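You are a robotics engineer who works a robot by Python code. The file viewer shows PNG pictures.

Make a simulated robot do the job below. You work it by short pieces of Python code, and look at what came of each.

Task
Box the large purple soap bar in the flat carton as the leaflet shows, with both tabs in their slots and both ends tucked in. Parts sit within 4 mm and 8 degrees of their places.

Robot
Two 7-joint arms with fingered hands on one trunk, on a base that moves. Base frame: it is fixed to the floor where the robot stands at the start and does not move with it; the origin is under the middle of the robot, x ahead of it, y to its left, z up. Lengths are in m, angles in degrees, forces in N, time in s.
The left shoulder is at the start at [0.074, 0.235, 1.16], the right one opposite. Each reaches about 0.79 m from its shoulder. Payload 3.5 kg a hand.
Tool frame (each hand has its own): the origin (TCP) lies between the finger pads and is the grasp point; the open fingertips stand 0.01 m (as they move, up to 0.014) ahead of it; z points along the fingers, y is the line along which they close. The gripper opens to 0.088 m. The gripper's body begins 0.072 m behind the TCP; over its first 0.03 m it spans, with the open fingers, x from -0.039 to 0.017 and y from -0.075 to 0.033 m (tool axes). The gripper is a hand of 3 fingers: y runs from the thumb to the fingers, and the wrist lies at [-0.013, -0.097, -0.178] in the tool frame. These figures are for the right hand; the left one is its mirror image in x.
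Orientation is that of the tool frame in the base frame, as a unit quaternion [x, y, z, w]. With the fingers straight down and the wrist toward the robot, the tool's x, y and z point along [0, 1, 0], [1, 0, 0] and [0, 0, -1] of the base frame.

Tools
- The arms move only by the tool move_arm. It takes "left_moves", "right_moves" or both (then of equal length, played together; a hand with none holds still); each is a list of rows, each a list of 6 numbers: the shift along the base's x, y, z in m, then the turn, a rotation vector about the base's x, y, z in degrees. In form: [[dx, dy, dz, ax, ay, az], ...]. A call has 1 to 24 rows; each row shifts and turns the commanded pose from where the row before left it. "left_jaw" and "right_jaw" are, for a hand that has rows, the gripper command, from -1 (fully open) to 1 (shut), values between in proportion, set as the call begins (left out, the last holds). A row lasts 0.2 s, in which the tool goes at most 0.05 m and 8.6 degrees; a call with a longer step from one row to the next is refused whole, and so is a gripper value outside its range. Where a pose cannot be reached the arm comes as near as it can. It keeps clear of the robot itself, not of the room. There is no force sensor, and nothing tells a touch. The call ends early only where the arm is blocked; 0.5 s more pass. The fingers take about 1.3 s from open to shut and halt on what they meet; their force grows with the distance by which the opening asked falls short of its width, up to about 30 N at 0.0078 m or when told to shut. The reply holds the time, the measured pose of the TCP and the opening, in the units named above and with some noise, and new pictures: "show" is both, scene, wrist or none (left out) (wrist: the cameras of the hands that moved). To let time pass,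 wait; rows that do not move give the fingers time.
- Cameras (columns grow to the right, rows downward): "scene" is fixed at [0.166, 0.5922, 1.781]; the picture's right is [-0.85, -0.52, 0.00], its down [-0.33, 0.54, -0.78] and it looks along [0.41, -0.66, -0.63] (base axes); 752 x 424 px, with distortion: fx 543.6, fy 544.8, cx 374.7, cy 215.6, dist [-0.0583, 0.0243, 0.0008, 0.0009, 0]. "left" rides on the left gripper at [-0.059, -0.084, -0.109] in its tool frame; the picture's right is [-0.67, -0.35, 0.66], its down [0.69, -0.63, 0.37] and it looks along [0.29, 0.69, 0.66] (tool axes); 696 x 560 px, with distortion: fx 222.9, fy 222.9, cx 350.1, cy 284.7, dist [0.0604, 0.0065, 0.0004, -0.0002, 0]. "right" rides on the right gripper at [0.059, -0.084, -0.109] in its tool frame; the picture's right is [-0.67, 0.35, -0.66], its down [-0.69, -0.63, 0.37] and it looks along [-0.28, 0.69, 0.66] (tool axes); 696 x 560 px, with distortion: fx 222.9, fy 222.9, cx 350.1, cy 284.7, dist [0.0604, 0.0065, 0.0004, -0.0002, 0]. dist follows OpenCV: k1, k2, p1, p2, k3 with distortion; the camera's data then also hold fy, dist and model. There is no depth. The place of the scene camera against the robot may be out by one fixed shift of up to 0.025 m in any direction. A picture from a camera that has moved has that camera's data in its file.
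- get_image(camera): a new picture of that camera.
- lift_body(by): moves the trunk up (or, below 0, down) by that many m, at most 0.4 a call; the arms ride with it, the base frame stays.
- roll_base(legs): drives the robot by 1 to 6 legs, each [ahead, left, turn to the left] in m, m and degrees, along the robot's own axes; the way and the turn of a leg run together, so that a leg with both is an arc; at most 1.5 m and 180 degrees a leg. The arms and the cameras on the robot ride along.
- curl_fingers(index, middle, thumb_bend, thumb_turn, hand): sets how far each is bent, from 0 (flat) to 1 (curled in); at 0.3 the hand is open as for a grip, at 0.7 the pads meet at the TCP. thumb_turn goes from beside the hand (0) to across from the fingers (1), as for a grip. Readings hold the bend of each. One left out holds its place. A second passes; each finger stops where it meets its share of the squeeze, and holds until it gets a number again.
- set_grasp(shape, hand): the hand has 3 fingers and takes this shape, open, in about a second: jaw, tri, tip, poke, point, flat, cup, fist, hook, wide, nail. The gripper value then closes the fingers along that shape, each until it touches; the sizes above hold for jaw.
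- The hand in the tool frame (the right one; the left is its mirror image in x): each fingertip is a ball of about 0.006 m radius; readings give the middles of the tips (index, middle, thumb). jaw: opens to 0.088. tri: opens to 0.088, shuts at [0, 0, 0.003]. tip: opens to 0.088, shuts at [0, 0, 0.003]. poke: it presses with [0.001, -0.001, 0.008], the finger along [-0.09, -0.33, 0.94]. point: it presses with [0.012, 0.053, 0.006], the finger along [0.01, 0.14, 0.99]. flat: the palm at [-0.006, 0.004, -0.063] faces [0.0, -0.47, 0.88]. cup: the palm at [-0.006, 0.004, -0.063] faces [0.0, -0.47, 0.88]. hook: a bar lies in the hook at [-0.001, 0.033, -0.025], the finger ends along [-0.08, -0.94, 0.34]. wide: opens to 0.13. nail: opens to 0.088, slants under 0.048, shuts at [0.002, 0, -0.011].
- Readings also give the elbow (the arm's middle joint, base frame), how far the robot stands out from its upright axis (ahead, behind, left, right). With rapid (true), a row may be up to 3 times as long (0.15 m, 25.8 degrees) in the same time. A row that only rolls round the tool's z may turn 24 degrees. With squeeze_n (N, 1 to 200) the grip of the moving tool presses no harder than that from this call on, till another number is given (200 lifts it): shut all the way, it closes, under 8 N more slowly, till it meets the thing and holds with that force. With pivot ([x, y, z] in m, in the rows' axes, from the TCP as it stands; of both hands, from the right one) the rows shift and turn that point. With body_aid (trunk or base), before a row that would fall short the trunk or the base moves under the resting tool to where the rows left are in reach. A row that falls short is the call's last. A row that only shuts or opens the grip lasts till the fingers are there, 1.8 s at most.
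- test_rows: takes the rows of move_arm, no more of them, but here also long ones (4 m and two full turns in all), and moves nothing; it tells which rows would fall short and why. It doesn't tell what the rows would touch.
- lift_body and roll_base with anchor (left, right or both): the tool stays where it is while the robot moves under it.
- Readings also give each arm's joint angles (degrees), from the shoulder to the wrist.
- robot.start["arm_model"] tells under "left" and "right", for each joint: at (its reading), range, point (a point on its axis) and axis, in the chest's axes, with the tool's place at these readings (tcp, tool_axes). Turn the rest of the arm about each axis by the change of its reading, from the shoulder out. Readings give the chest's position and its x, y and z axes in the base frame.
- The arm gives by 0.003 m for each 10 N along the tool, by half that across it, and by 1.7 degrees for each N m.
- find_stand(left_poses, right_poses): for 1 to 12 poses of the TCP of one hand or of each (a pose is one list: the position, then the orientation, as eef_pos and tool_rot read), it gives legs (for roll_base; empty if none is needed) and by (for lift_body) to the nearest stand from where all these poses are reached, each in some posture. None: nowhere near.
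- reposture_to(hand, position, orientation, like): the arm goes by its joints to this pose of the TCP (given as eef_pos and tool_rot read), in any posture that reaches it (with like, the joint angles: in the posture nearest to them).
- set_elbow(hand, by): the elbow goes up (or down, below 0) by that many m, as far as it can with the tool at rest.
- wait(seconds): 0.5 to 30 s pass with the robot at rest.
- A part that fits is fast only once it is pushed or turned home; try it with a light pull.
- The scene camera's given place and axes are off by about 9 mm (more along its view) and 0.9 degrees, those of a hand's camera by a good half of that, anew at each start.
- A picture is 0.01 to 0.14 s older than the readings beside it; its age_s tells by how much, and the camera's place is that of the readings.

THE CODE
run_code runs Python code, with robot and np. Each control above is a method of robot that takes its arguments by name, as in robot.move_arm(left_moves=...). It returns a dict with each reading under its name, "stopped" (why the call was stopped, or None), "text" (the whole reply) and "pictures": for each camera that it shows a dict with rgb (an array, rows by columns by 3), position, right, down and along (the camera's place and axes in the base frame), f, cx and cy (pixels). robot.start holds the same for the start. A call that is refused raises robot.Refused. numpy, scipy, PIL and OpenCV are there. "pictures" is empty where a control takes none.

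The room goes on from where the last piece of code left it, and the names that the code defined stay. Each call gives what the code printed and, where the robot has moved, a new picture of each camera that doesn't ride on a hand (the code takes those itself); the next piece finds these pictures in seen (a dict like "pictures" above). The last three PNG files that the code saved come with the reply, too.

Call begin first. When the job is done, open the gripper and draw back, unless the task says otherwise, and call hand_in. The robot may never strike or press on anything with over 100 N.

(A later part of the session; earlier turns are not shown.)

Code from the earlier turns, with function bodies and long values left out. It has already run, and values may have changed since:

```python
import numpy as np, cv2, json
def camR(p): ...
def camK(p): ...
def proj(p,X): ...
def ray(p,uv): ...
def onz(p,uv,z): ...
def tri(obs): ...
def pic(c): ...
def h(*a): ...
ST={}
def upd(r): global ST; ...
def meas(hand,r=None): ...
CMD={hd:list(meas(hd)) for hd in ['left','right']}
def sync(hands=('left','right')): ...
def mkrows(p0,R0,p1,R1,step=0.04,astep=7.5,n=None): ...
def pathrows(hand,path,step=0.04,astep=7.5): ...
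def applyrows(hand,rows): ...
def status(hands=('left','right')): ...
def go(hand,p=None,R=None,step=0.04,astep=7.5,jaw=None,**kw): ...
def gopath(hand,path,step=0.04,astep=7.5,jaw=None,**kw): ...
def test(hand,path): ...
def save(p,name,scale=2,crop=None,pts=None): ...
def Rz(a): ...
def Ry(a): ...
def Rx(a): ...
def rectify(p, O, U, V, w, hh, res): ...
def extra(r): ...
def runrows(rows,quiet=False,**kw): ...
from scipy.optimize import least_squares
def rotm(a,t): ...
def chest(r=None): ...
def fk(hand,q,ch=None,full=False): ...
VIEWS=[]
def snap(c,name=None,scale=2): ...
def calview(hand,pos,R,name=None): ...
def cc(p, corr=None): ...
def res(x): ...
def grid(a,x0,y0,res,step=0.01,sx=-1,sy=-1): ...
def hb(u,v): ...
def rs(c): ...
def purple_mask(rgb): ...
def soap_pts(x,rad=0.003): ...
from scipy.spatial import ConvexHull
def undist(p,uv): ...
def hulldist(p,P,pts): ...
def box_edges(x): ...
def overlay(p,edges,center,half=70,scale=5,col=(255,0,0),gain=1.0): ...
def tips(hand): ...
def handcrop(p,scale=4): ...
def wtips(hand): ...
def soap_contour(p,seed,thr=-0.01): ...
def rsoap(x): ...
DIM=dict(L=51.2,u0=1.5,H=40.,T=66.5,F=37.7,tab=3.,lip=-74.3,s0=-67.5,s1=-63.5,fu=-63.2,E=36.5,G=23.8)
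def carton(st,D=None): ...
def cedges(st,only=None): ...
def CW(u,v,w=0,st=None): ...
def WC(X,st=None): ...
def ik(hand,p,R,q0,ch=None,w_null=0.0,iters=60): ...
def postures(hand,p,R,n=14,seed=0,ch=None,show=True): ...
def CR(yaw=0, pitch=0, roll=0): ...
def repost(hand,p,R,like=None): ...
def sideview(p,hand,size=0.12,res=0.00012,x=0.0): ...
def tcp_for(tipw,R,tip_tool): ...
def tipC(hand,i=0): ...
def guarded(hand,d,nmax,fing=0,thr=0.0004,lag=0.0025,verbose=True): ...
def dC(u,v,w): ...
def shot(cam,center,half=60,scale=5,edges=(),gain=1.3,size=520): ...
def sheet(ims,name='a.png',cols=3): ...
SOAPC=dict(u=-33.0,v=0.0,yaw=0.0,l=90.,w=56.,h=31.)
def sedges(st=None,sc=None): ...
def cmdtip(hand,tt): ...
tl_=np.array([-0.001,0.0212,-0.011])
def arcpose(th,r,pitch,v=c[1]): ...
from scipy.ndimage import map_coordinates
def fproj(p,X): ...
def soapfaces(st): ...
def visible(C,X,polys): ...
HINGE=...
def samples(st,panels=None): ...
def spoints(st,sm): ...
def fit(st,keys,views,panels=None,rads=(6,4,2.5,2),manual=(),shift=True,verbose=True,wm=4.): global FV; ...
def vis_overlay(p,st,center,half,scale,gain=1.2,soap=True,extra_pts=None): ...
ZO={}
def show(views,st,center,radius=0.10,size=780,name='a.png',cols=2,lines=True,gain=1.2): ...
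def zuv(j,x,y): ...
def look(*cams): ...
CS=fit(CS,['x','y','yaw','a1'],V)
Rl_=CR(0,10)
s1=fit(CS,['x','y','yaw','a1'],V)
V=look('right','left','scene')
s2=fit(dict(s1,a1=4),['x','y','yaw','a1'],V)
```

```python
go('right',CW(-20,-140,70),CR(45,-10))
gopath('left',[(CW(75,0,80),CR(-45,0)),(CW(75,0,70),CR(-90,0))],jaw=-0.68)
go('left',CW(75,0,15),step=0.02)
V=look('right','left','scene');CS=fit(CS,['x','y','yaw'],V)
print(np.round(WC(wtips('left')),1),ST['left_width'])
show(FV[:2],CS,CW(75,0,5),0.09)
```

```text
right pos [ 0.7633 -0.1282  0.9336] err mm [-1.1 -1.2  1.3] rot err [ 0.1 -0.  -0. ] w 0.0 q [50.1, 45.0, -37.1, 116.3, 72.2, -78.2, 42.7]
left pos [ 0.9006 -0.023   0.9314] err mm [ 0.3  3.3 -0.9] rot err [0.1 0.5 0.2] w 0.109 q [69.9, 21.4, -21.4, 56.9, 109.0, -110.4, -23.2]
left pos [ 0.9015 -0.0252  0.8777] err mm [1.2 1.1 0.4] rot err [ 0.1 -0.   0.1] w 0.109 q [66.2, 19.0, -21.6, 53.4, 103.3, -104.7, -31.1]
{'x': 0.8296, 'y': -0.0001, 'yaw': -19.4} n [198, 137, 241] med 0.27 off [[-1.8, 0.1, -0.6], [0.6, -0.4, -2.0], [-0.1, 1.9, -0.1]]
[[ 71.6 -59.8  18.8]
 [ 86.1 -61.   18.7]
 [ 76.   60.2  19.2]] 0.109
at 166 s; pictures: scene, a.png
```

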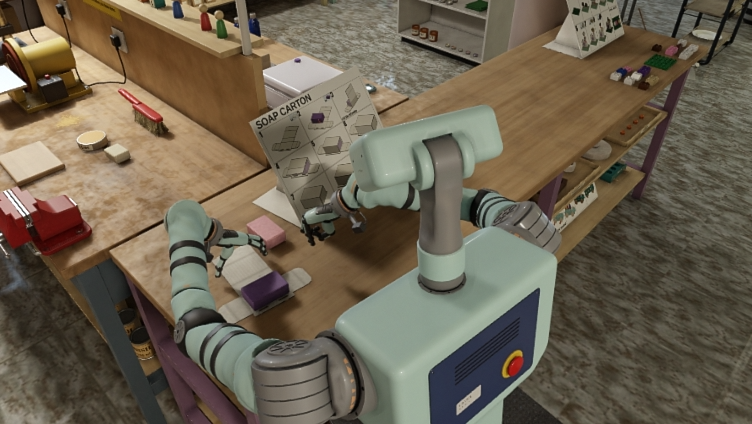

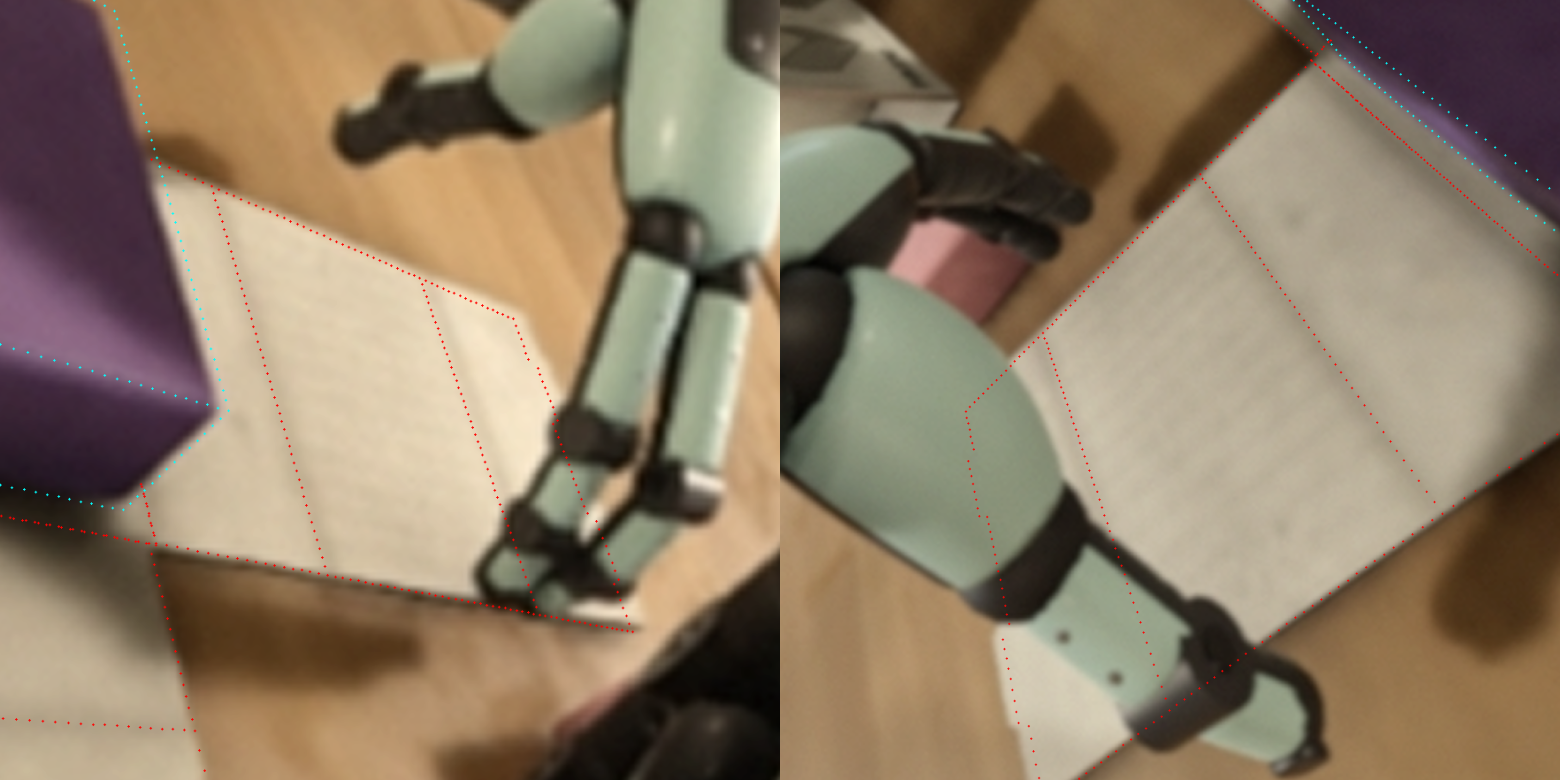

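```python
s3=fit(CS,['x','y','yaw','a1','a2','a3'],V)
print(np.round(WC(carton(s3)['front'][[0,2]],s3),1))
show(FV[:2],s3,CW(100,0,5),0.09)
go('left',CW(75,0,1.5),step=0.004)
print(np.round(WC(wtips('left')),1))
r=upd(robot.move_arm(left_moves=[[0]*6],left_jaw=0,squeeze_n=6));print(ST['left_width'],np.round(WC(wtips('left')),1))
upd(robot.wait(seconds=0.5));print(ST['left_width'],np.round(WC(wtips('left')),1))
V=look('right','left','scene');s4=fit(s3,['x','y','yaw','a1','a2','a3'],V);show(FV[:2],s4,CW(75,0,5),0.09,name='b.png')
```

```text
{'x': 0.8295, 'y': -0.0003, 'yaw': -19.3, 'a1': 0.9, 'a2': 0.5, 'a3': 0.7} n [196, 147, 239] med 0.24 off [[-2.1, 0.0, -0.2], [0.4, -0.8, -1.7], [-0.1, 1.3, -0.1]]
[[108.   50.8   2.3]
 [145.6 -50.8   3.7]]
left pos [ 0.9011 -0.0228  0.8643] err mm [0.7 2.2 0.5] rot err [ 0.1 -0.   0.1] w 0.109 q [65.5, 18.4, -21.6, 52.1, 102.0, -103.2, -33.4]
[[ 70.4 -57.7   5.4]
 [ 84.9 -58.9   5.3]
 [ 74.8  62.3   5.8]]
0.0904 [[ 69.1 -48.3   3. ]
 [ 85.3 -52.    4. ]
 [ 74.1  50.8   4.5]]
0.0837 [[ 70.5 -45.    4.6]
 [ 84.8 -50.6   4.7]
 [ 75.5  47.7   4.7]]
{'x': 0.8298, 'y': 0.0, 'yaw': -18.7, 'a1': -0.6, 'a2': 0.8, 'a3': -0.1} n [176, 147, 223] med 0.24 off [[-0.4, -0.1, 0.4], [0.2, -0.2, -2.0], [0.1, 0.9, 0.0]]
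at 169 s; pictures: scene, a.png, b.png
```

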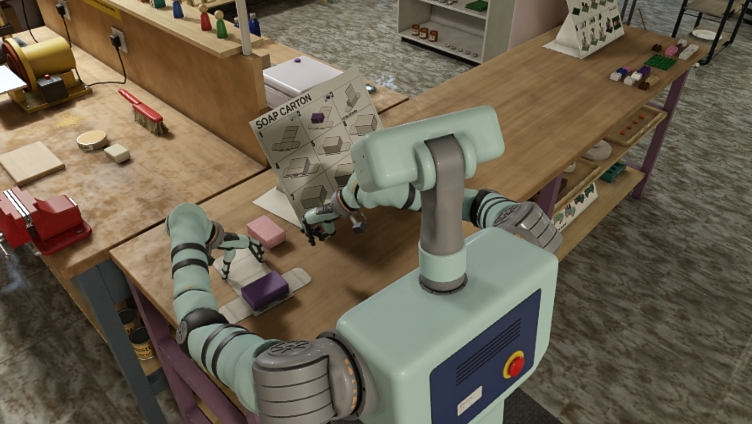

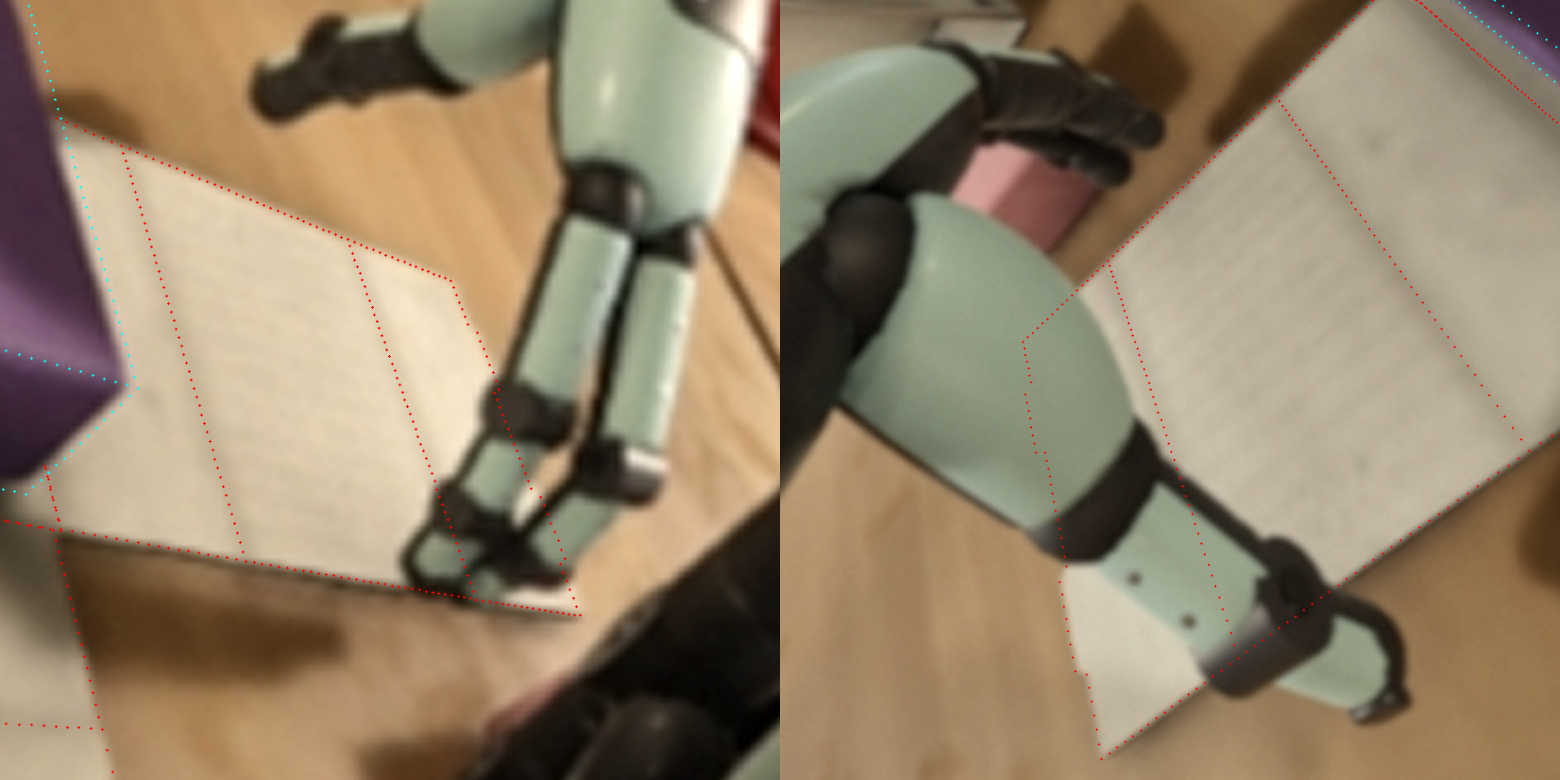

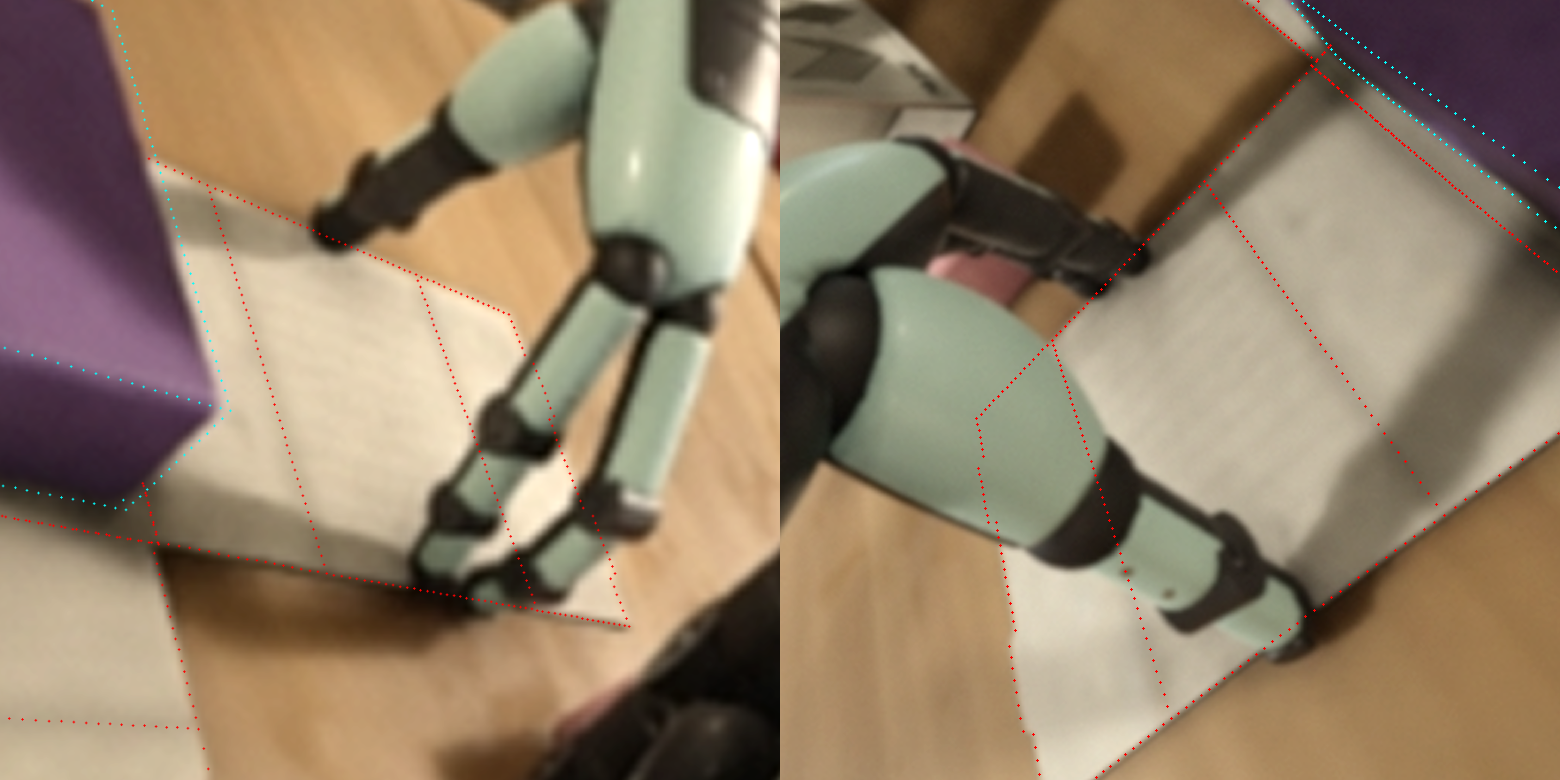

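```python
go('left',CMD['left'][0]+[0,0,0.012],step=0.004,jaw=-0.45)
go('left',CW(75,10,80),jaw=-0.7)
V=look('right','left','scene');CS=fit(s4,['x','y','yaw','a1','a2','a3'],V);show(FV[:2],CS,CW(50,0,5),0.12)
print(np.round(WC(carton(CS)['front'][[0,2]],CS),1))
# earlier lifted views
idx=[i for i,p in enumerate(VIEWS)];print(len(VIEWS))
for i,p in enumerate(VIEWS):
    if p['cam']!='scene' and i>35: print(i,p['cam'],np.round(p['tcp'][0],3))
```

```text
left pos [ 0.8993 -0.023   0.8765] err mm [-1.1  2.   0.7] rot err [0.1 0.1 0.2] w 0.0915 q [66.0, 19.0, -21.7, 53.7, 103.2, -104.6, -31.2]
left pos [ 0.903  -0.013   0.9429] err mm [-0.7  2.6  0.6] rot err [ 0.1 -0.   0.2] w 0.1042 q [70.0, 23.3, -21.4, 59.0, 111.3, -112.4, -21.2]
{'x': 0.8297, 'y': 0.0006, 'yaw': -18.8, 'a1': -0.1, 'a2': 0.1, 'a3': 0.4} n [206, 192, 250] med 0.23 off [[-1.0, 0.1, 1.9], [0.5, -0.7, -0.7], [0.0, 1.5, 0.1]]
[[108.   50.8  -0.1]
 [145.7 -50.8   0.1]]
75
36 right [ 0.779 -0.047  0.951]
37 right [ 0.779 -0.046  0.951]
38 left [0.942 0.022 0.971]
39 right [ 0.801 -0.035  0.948]
40 left [ 0.964 -0.047  0.858]
41 right [ 0.799 -0.008  0.902]
42 left [ 0.959 -0.043  0.859]
43 left [ 0.957 -0.044  0.859]
44 left [ 0.956 -0.041  0.858]
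45 left [ 0.954 -0.041  0.862]
46 left [ 0.954 -0.042  0.863]
47 left [ 0.953 -0.041  0.866]
48 right [ 0.799 -0.008  0.902]
49 right [ 0.799 -0.008  0.902]
51 left [ 0.951 -0.04   0.881]
52 right [ 0.799 -0.008  0.902]
53 left [ 0.947 -0.039  0.899]
54 right [ 0.799 -0.008  0.902]
55 left [ 0.939 -0.036  0.917]
56 right [ 0.799 -0.008  0.902]
57 right [ 0.804 -0.111  0.922]
58 left [ 0.939 -0.036  0.917]
60 right [ 0.805 -0.111  0.922]
61 left [ 0.95  -0.039  0.859]
63 right [ 0.805 -0.111  0.922]
64 left [ 0.95  -0.039  0.87 ]
66 right [ 0.764 -0.128  0.934]
67 left [ 0.902 -0.025  0.878]
69 right [ 0.763 -0.128  0.934]
70 left [ 0.9   -0.024  0.87 ]
72 right [ 0.763 -0.129  0.934]
73 left [ 0.903 -0.013  0.943]
at 171 s; pictures: scene, a.png
```

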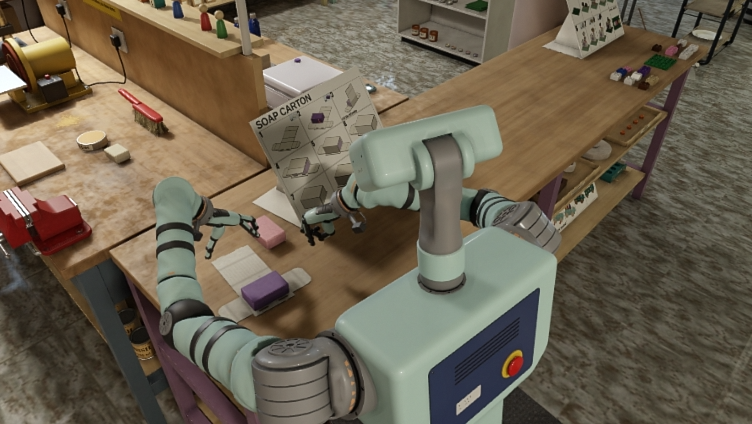

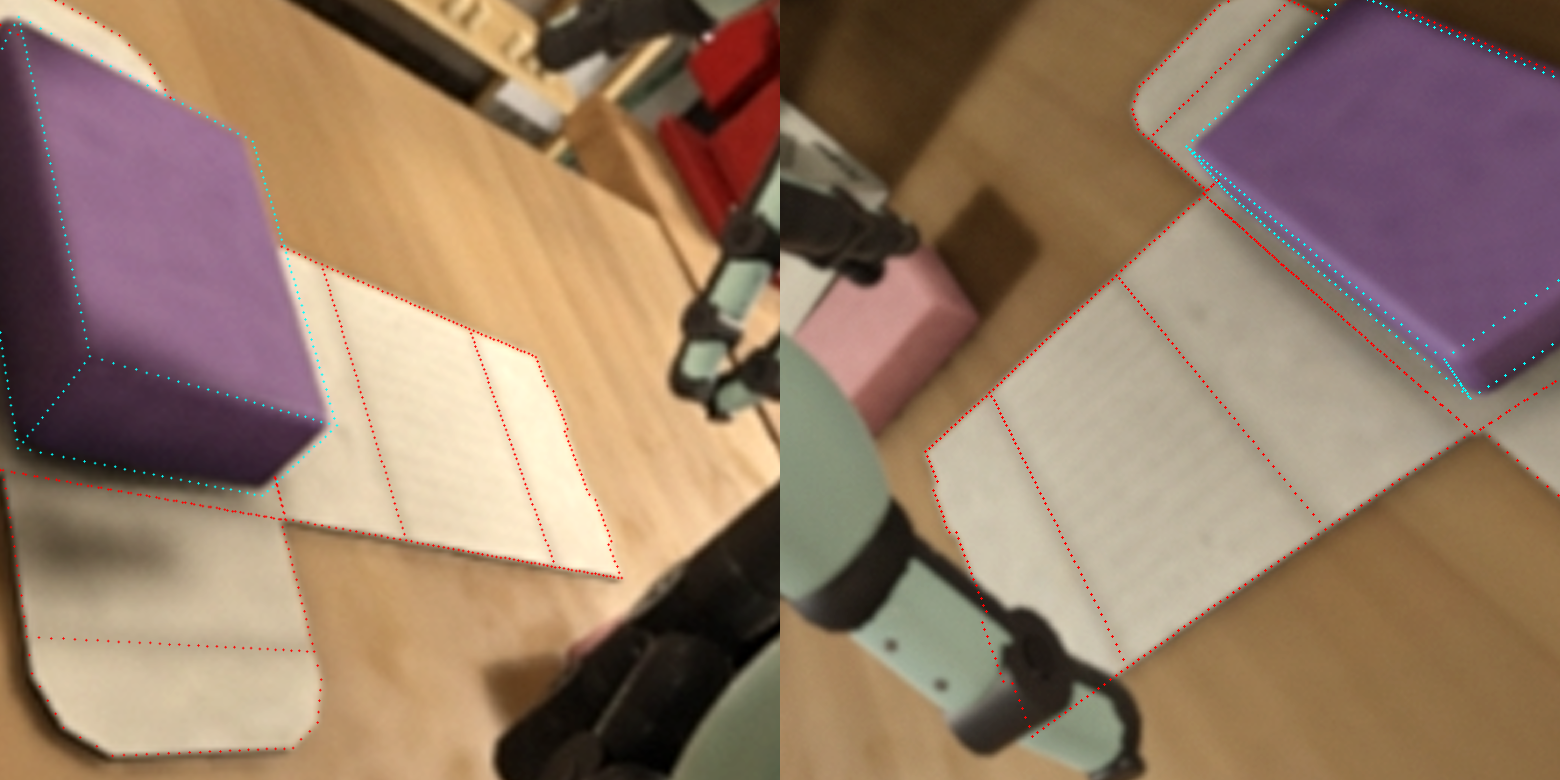

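```python
C0=dict(CS,x=0.8334,y=-0.0024,yaw=-19.7,a1=0,a2=0,a3=0)
for (i,j),a in (((47,48),2),((51,52),6),((64,63),1)):
    V=[cc(VIEWS[i]),cc(VIEWS[j])]
    s=fit(dict(C0,a1=a,a2=a/3),['x','y','yaw','a1','a2','a3'],V,rads=(8,6,4,2.5,2))
    P,R=VIEWS[i]['tcp'];print('edge',np.round(WC(carton(s)['front'][6],s),1),'tip',np.round(WC(P+R.apply(tl_),s),1))
    if i==51: show(FV,s,CW(110,0,10,s),0.07)
```

```text
{'x': 0.8338, 'y': -0.0038, 'yaw': -19.9, 'a1': 3.3, 'a2': -0.5, 'a3': -1.8} n [83, 165] med 0.22 off [[2.5, -0.5, 0.0], [-0.2, 0.5, 0.2]]
edge [145.5 -14.5   6.2] tip [148.    4.5  10.5]
{'x': 0.8339, 'y': -0.0014, 'yaw': -19.6, 'a1': 6.7, 'a2': 3.4, 'a3': 0.4} n [88, 164] med 0.23 off [[4.4, -0.2, -0.3], [-0.1, 2.4, 0.3]]
edge [143.8 -14.5  23.1] tip [146.    1.8  27. ]
{'x': 0.8291, 'y': -0.002, 'yaw': -19.3, 'a1': 1.7, 'a2': 0.1, 'a3': -0.1} n [89, 203] med 0.23 off [[1.6, 0.6, -0.5], [-0.3, -0.6, 0.2]]
edge [145.6 -14.5   4.4] tip [149.3   3.6  15.3]
at 171 s; pictures: a.png
```

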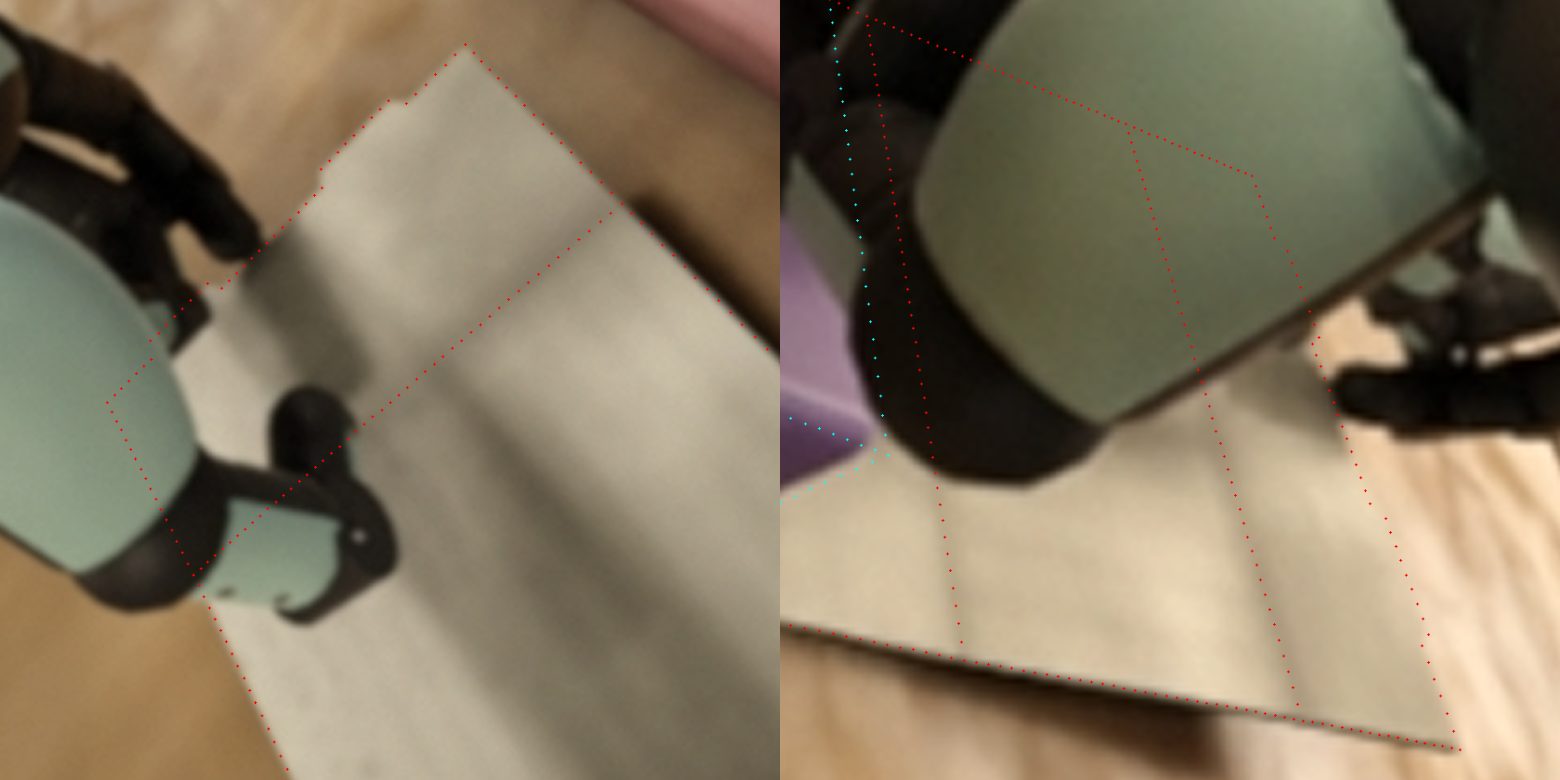

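```python
CS.update(a1=0,a2=0,a3=0)
gopath('left',[(CW(100,10,90),CR(-45,3)),(CW(125,2,70),CR(0,10))])
upd(robot.set_grasp(shape='nail',hand='left'))
upd(robot.move_arm(left_moves=[[0]*6],left_jaw=0.3,squeeze_n=10));upd(robot.wait(seconds=0.5));print(tips('left').tolist())
Rl_=CR(0,10)
go('left',tcp_for(CW(160,2,14),Rl_,tl_),Rl_,step=0.02)
go('left',tcp_for(CW(158,2,1.5),Rl_,tl_),step=0.004)
print(tipC('left'),tips('left')[0])
pts=[(155,1.5),(152,1.5),(149,1.5),(146.5,1.5)]
for s in np.r_[3,6,np.arange(10,131,6)]:
    over=0.35*min(s,30)+0.17*max(s-30,0)
    th=s/145.;r=145.0
    cx=1.5-min(over,18);r-=max(over-18,0)
    pts.append((cx+r*np.cos(th),1.5+r*np.sin(th)))
print(np.round(pts,1).tolist())
path=[(tcp_for(CW(u,2,w),Rl_,tl_),Rl_) for u,w in pts]
print(len(path))
gopath('left',path[:24])
print(tipC('left'),tips('left')[0])
V=look('right','left','scene');show(V,CS,CW(50,0,40),0.13,lines=False)
```

```text
left pos [ 0.9482 -0.0348  0.9327] err mm [-0.5  3.   0.4] rot err [-0.1  0.1 -0.2] w 0.1042 q [73.2, 19.4, -32.5, 63.7, 66.9, -106.8, 71.9]
[[-0.0016, 0.0209, -0.0109], [0.008, -0.0035, -0.0393], [-0.0009, -0.0218, -0.0116]]
left pos [ 0.9602 -0.039   0.8697] err mm [-0.4  1.8  0.6] rot err [-0.1  0.1 -0.3] w 0.0304 q [71.1, 16.6, -35.6, 54.4, 59.5, -92.8, 64.2]
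left pos [ 0.959  -0.038   0.8586] err mm [0.3 2.1 2. ] rot err [-0.1 -0.  -0.2] w 0.0312 q [70.1, 16.4, -36.1, 54.4, 58.4, -91.1, 63.9]
[157.3034   3.4544   3.4336] [-0.0016  0.0209 -0.0109]
[[155.0, 1.5], [152.0, 1.5], [149.0, 1.5], [146.5, 1.5], [145.4, 4.5], [144.3, 7.5], [142.7, 11.5], [140.0, 17.5], [137.1, 23.4], [134.0, 29.3], [131.4, 35.2], [128.8, 41.0], [126.0, 46.7], [123.0, 52.4], [119.8, 58.0], [116.3, 63.4], [112.6, 68.8], [108.8, 73.9], [104.8, 78.5], [100.7, 82.9], [96.4, 87.0], [92.0, 91.0], [87.4, 94.7], [82.7, 98.2], [78.0, 101.5], [73.1, 104.5], [68.1, 107.3]]
27
left pos [ 0.8861 -0.0137  0.9537] err mm [-1.3  2.2  0.4] rot err [-0.2  0.1 -0.2] w 0.0306 q [65.9, 22.3, -30.0, 86.6, 76.9, -127.0, 89.6]
[80.468   2.9682 98.5081] [-0.0016  0.0209 -0.0109]
at 187 s; pictures: scene, a.png
```

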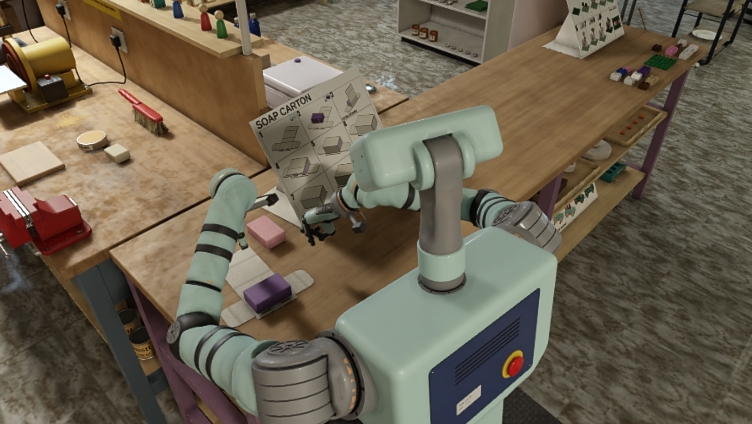

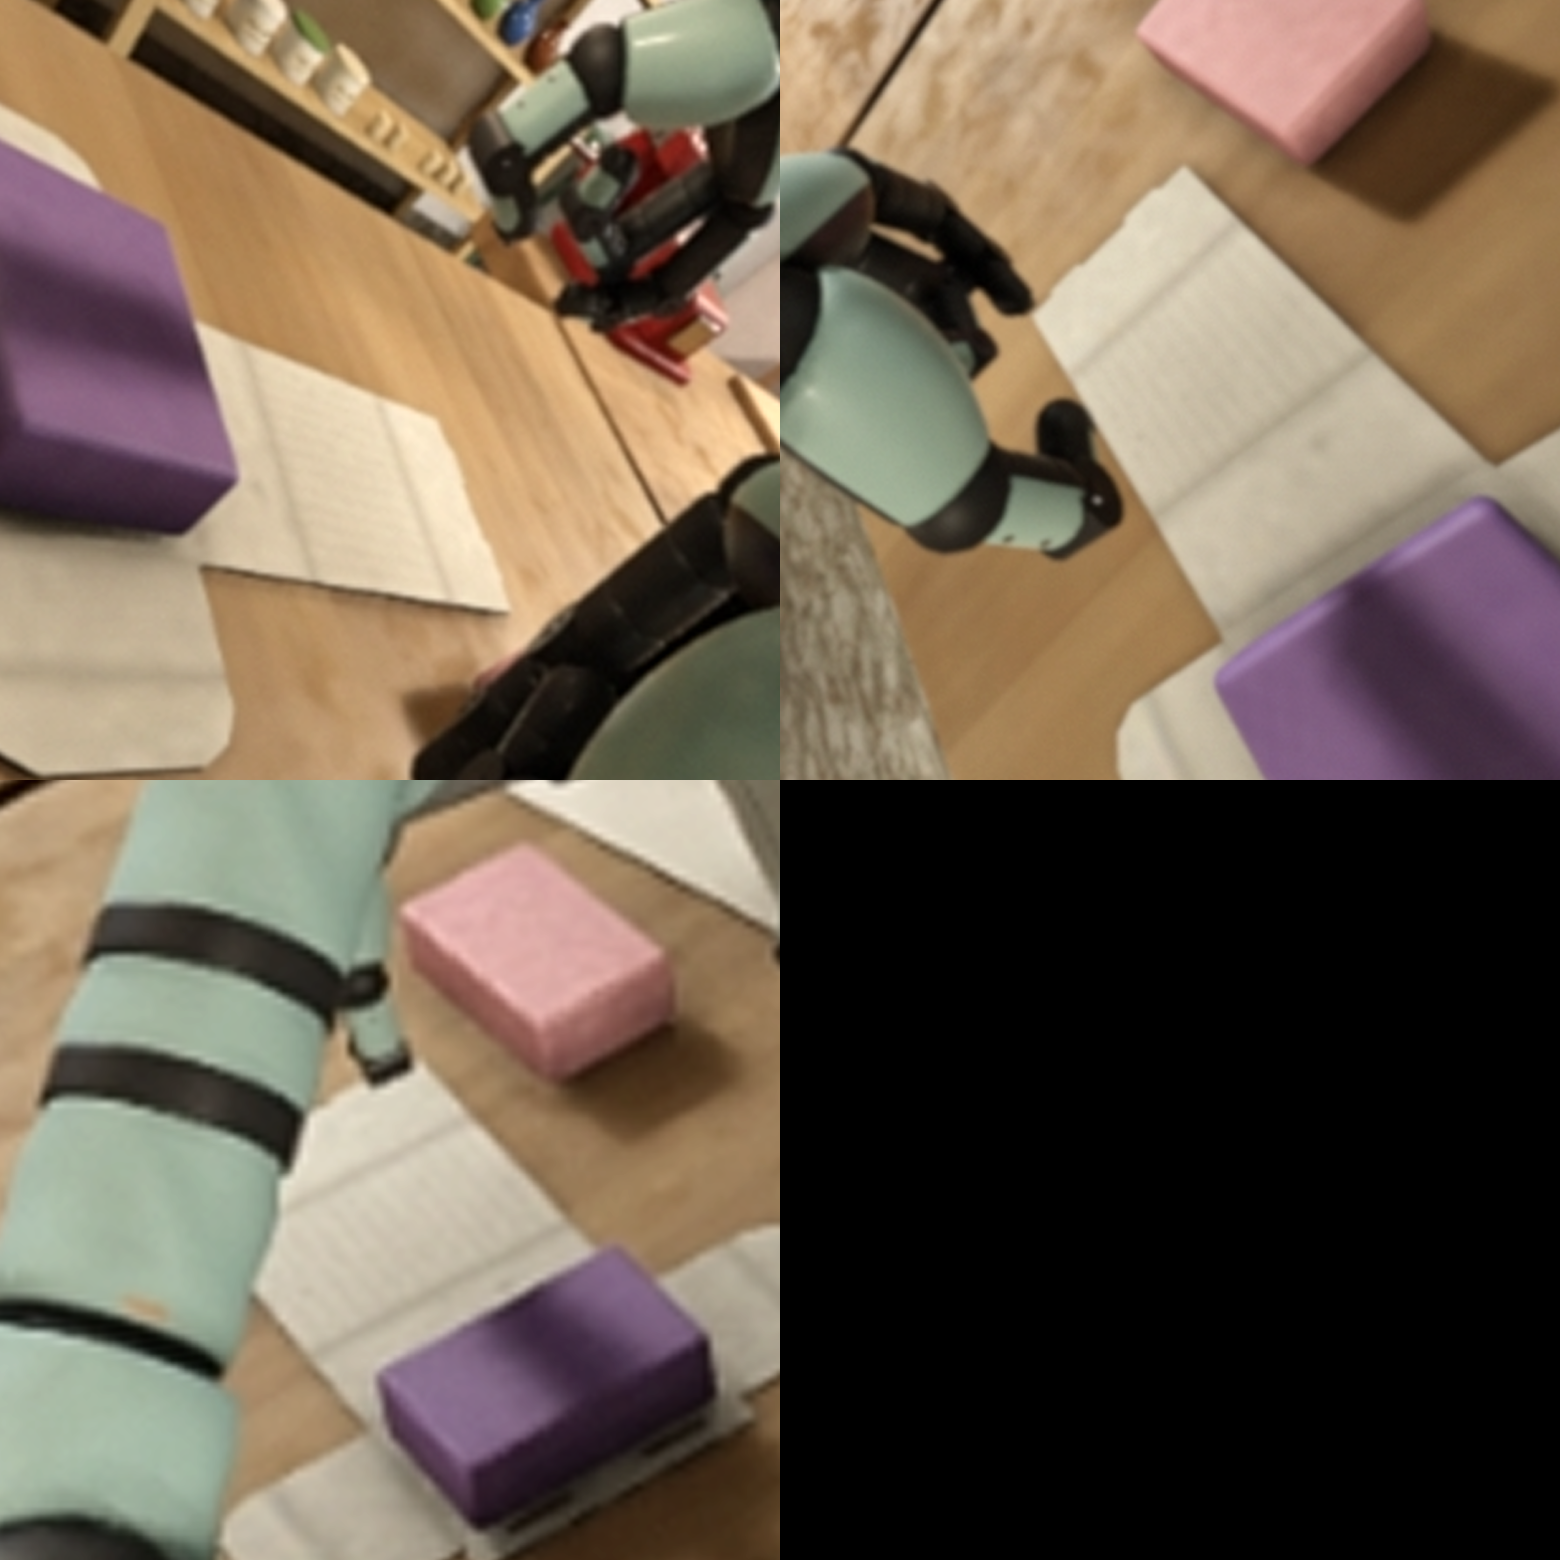

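```python
best=None
for du in (-6,-12):
    c=CW(du,0,0);s=fit(dict(CS,x=c[0],y=c[1]),['x','y','yaw','a1','a2','a3'],V,rads=(10,6,4,2.5,2))
    print(WC([s['x'],s['y'],s['z']]),np.round(WC(carton(s)['front'][6],s),1))
show(FV,s,CW(30,0,0),0.13)
```

```text
{'x': 0.8202, 'y': 0.0021, 'yaw': -18.5, 'a1': 0.6, 'a2': 0.7, 'a3': 0.8} n [220, 195, 232] med 0.23 off [[-0.8, -1.4, 2.1], [1.6, 0.2, -0.3], [0.1, 0.1, 0.3]]
[-9.5129 -1.6449  0.    ] [145.7 -14.5   3.3]
{'x': 0.8202, 'y': 0.0021, 'yaw': -18.5, 'a1': 0.6, 'a2': 0.7, 'a3': 0.8} n [220, 195, 232] med 0.23 off [[-0.8, -1.4, 2.1], [1.6, 0.2, -0.3], [0.1, 0.1, 0.3]]
[-9.5211 -1.6463  0.    ] [145.7 -14.5   3.3]
at 187 s; pictures: a.png
```

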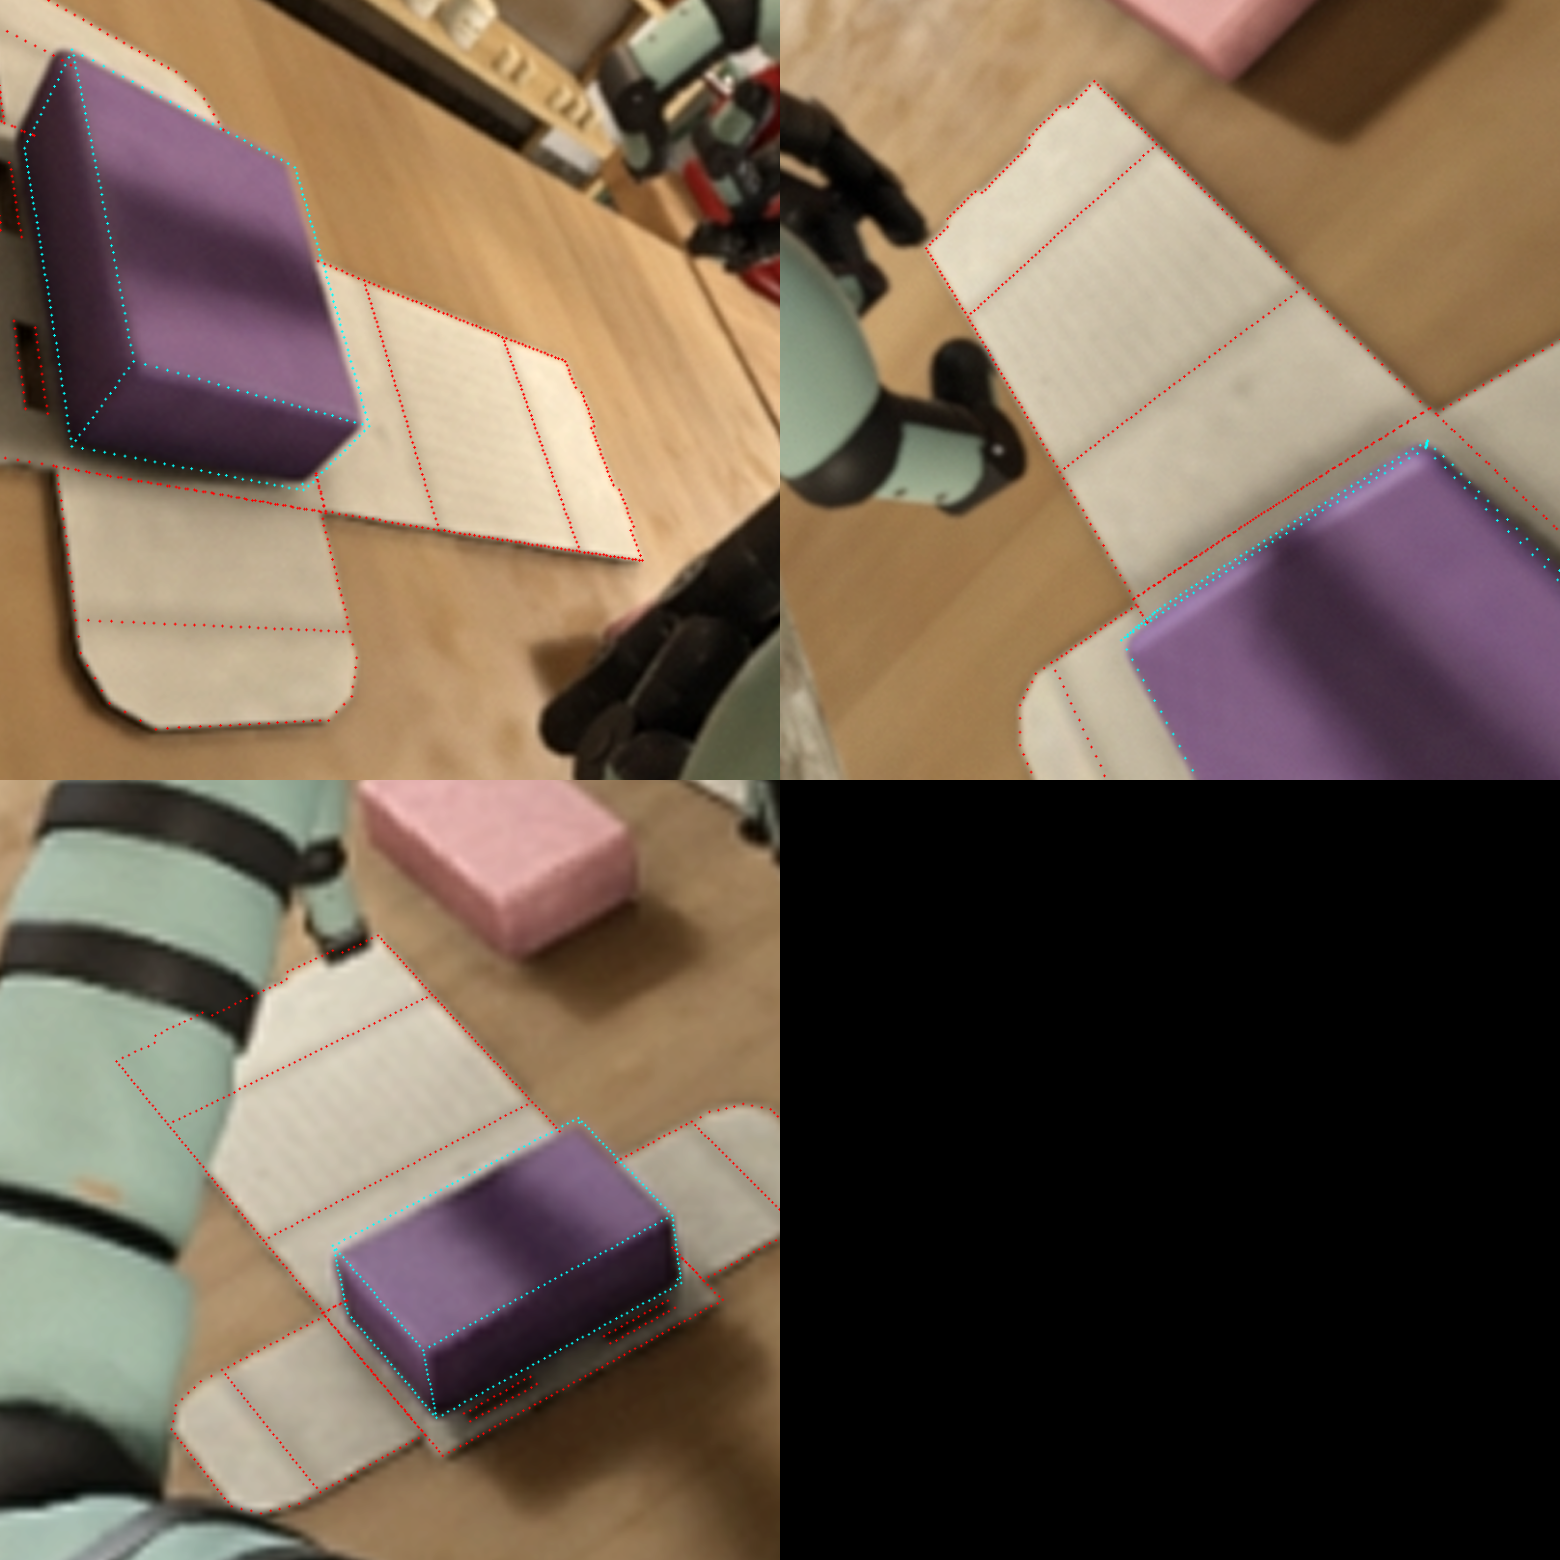

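```python
CS=dict(s)
def scoop_path(p0,p1,smax):
    pts=[(156,1.5,p0),(153,1.5,p0),(150.5,1.5,p0),(148.5,1.5,p0)]
    for s_ in np.r_[2,4,7,10,14,18,22,np.arange(27,smax,6)]:
        over=0.3*min(s_,30)+0.15*max(s_-30,0)
        th=s_/147.;r=147.0
        cx=1.5-min(over,16);r-=max(over-16,0)
        pts.append((cx+r*np.cos(th),1.5+r*np.sin(th),p0+(p1-p0)*min(1,s_/22.)))
    return [(tcp_for(CW(u,2,w),CR(0,pt),tl_),CR(0,pt)) for u,w,pt in pts]
path=scoop_path(3,24,105);print(len(path))
gopath('left',[(tcp_for(CW(150,2,70),CR(0,3),tl_),CR(0,3)),(tcp_for(CW(161,2,30),CR(0,3),tl_),CR(0,3)),(tcp_for(CW(161,2,10),CR(0,3),tl_),CR(0,3))],step=0.02)
go('left',tcp_for(CW(159,2,1.5),CR(0,3),tl_),step=0.004)
print(tipC('left'),tips('left')[0])
print(test('left',path)['text'])
V=look('right','left');s=fit(CS,['x','y','yaw','a1','a2','a3'],V);print(np.round(WC(carton(s)['front'][6],s),1))
show(FV,s,CW(140,0,5),0.05)
```

```text
24
left pos [ 0.9532 -0.0372  0.8639] err mm [0.  2.  1.5] rot err [-0.2 -0.  -0.2] w 0.0306 q [64.9, 18.9, -36.8, 66.4, 51.9, -91.0, 69.5]
left pos [ 0.9516 -0.0364  0.8577] err mm [0.3 2.2 3.8] rot err [-0.2 -0.  -0.2] w 0.0309 q [64.1, 18.8, -37.1, 66.5, 51.1, -90.1, 69.4]
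[158.2955   3.5316   5.2211] [-0.0016  0.0209 -0.0109]
every row is in reach
left fingertips at the last pose, as now bent (base frame): [[0.913, -0.025, 0.954], [0.906, -0.013, 0.989], [0.876, -0.013, 0.972]]
{'x': 0.8209, 'y': 0.0035, 'yaw': -18.5, 'a1': 0.2, 'a2': -0.1, 'a3': 0.2} n [205, 84] med 0.19 off [[-0.1, -0.1, 2.1], [4.2, 0.1, -0.1]]
[145.7 -14.5   0.5]
at 190 s; pictures: scene, a.png
```

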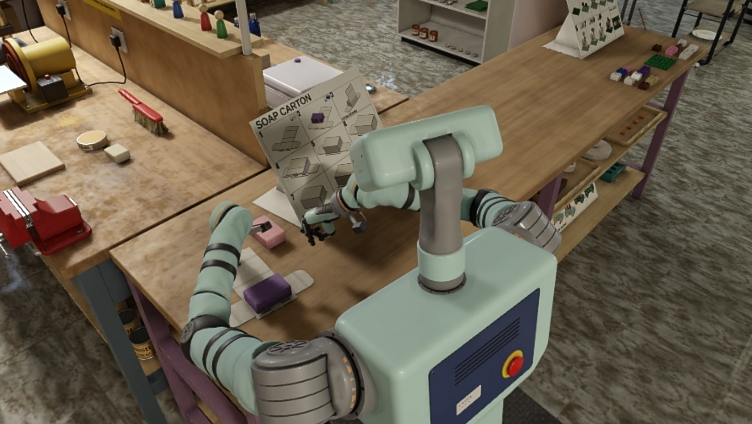

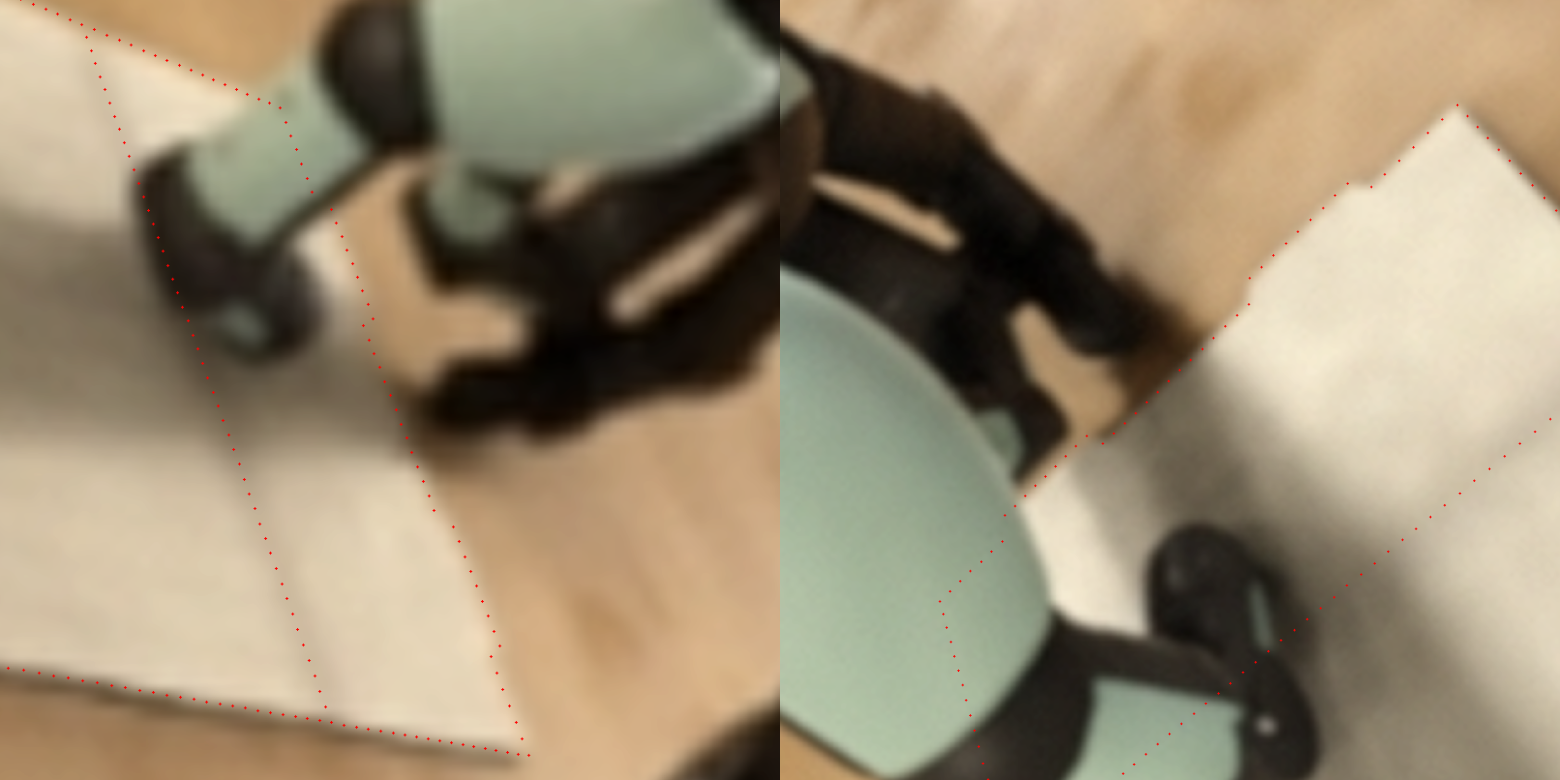

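```python
CS=dict(s,a1=0,a2=0,a3=0,x=0.8205,y=0.003)
go('left',tcp_for(CW(159,0,8),CR(0,11),tl_),CR(0,11),step=0.004)
go('left',tcp_for(CW(158,0,1.5),CR(0,11),tl_),step=0.004)
print(tipC('left'))
def scoop_path(p0,p1,ss,v=0,roll_s=16.):
    pts=[(154,1.5,p0),(150.5,1.5,p0),(147.5,1.5,p0)]
    for s_ in ss:
        over=0.3*min(s_,30)+0.15*max(s_-30,0)
        th=s_/146.;r=146.0
        cx=1.5-min(over,16);r-=max(over-16,0)
        pts.append((cx+r*np.cos(th),1.5+r*np.sin(th),p0+(p1-p0)*min(1,s_/roll_s)))
    return [(tcp_for(CW(u,v,w),CR(0,pt),tl_),CR(0,pt)) for u,w,pt in pts]
path=scoop_path(11,32,[2,4,6,8,10,12,14,16,20,25,30,36,42,48,54,60])
t=test('left',path)['text'];print(t)
if t.startswith('every'):
    gopath('left',path);print(tipC('left'),tips('left')[0])
    V=look('right','left','scene');show(V[:2],CS,CW(90,0,30),0.11,lines=False)
```

```text
left pos [ 0.95   -0.0379  0.8644] err mm [0.1 1.4 0.9] rot err [0.1 0.2 0.1] w 0.0304 q [69.3, 16.2, -34.3, 57.1, 59.3, -95.9, 66.3]
left pos [ 0.9501 -0.0362  0.8593] err mm [1.2 2.8 2.3] rot err [-0.   0.1  0.1] w 0.0307 q [68.7, 16.2, -34.5, 57.2, 58.7, -95.1, 66.2]
[157.9498   2.4424   3.6777]
every row is in reach
left fingertips at the last pose, as now bent (base frame): [[0.935, -0.033, 0.923], [0.933, -0.023, 0.959], [0.901, -0.022, 0.947]]
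left pos [ 0.9133 -0.0244  0.9249] err mm [-0.5  2.8  0.9] rot err [-0.1  0.1  0. ] w 0.0308 q [80.4, 13.4, -27.3, 43.4, 83.2, -123.5, 72.9]
[121.1516   2.2869  60.4052] [-0.0012  0.0219 -0.0111]
at 197 s; pictures: scene, a.png
```

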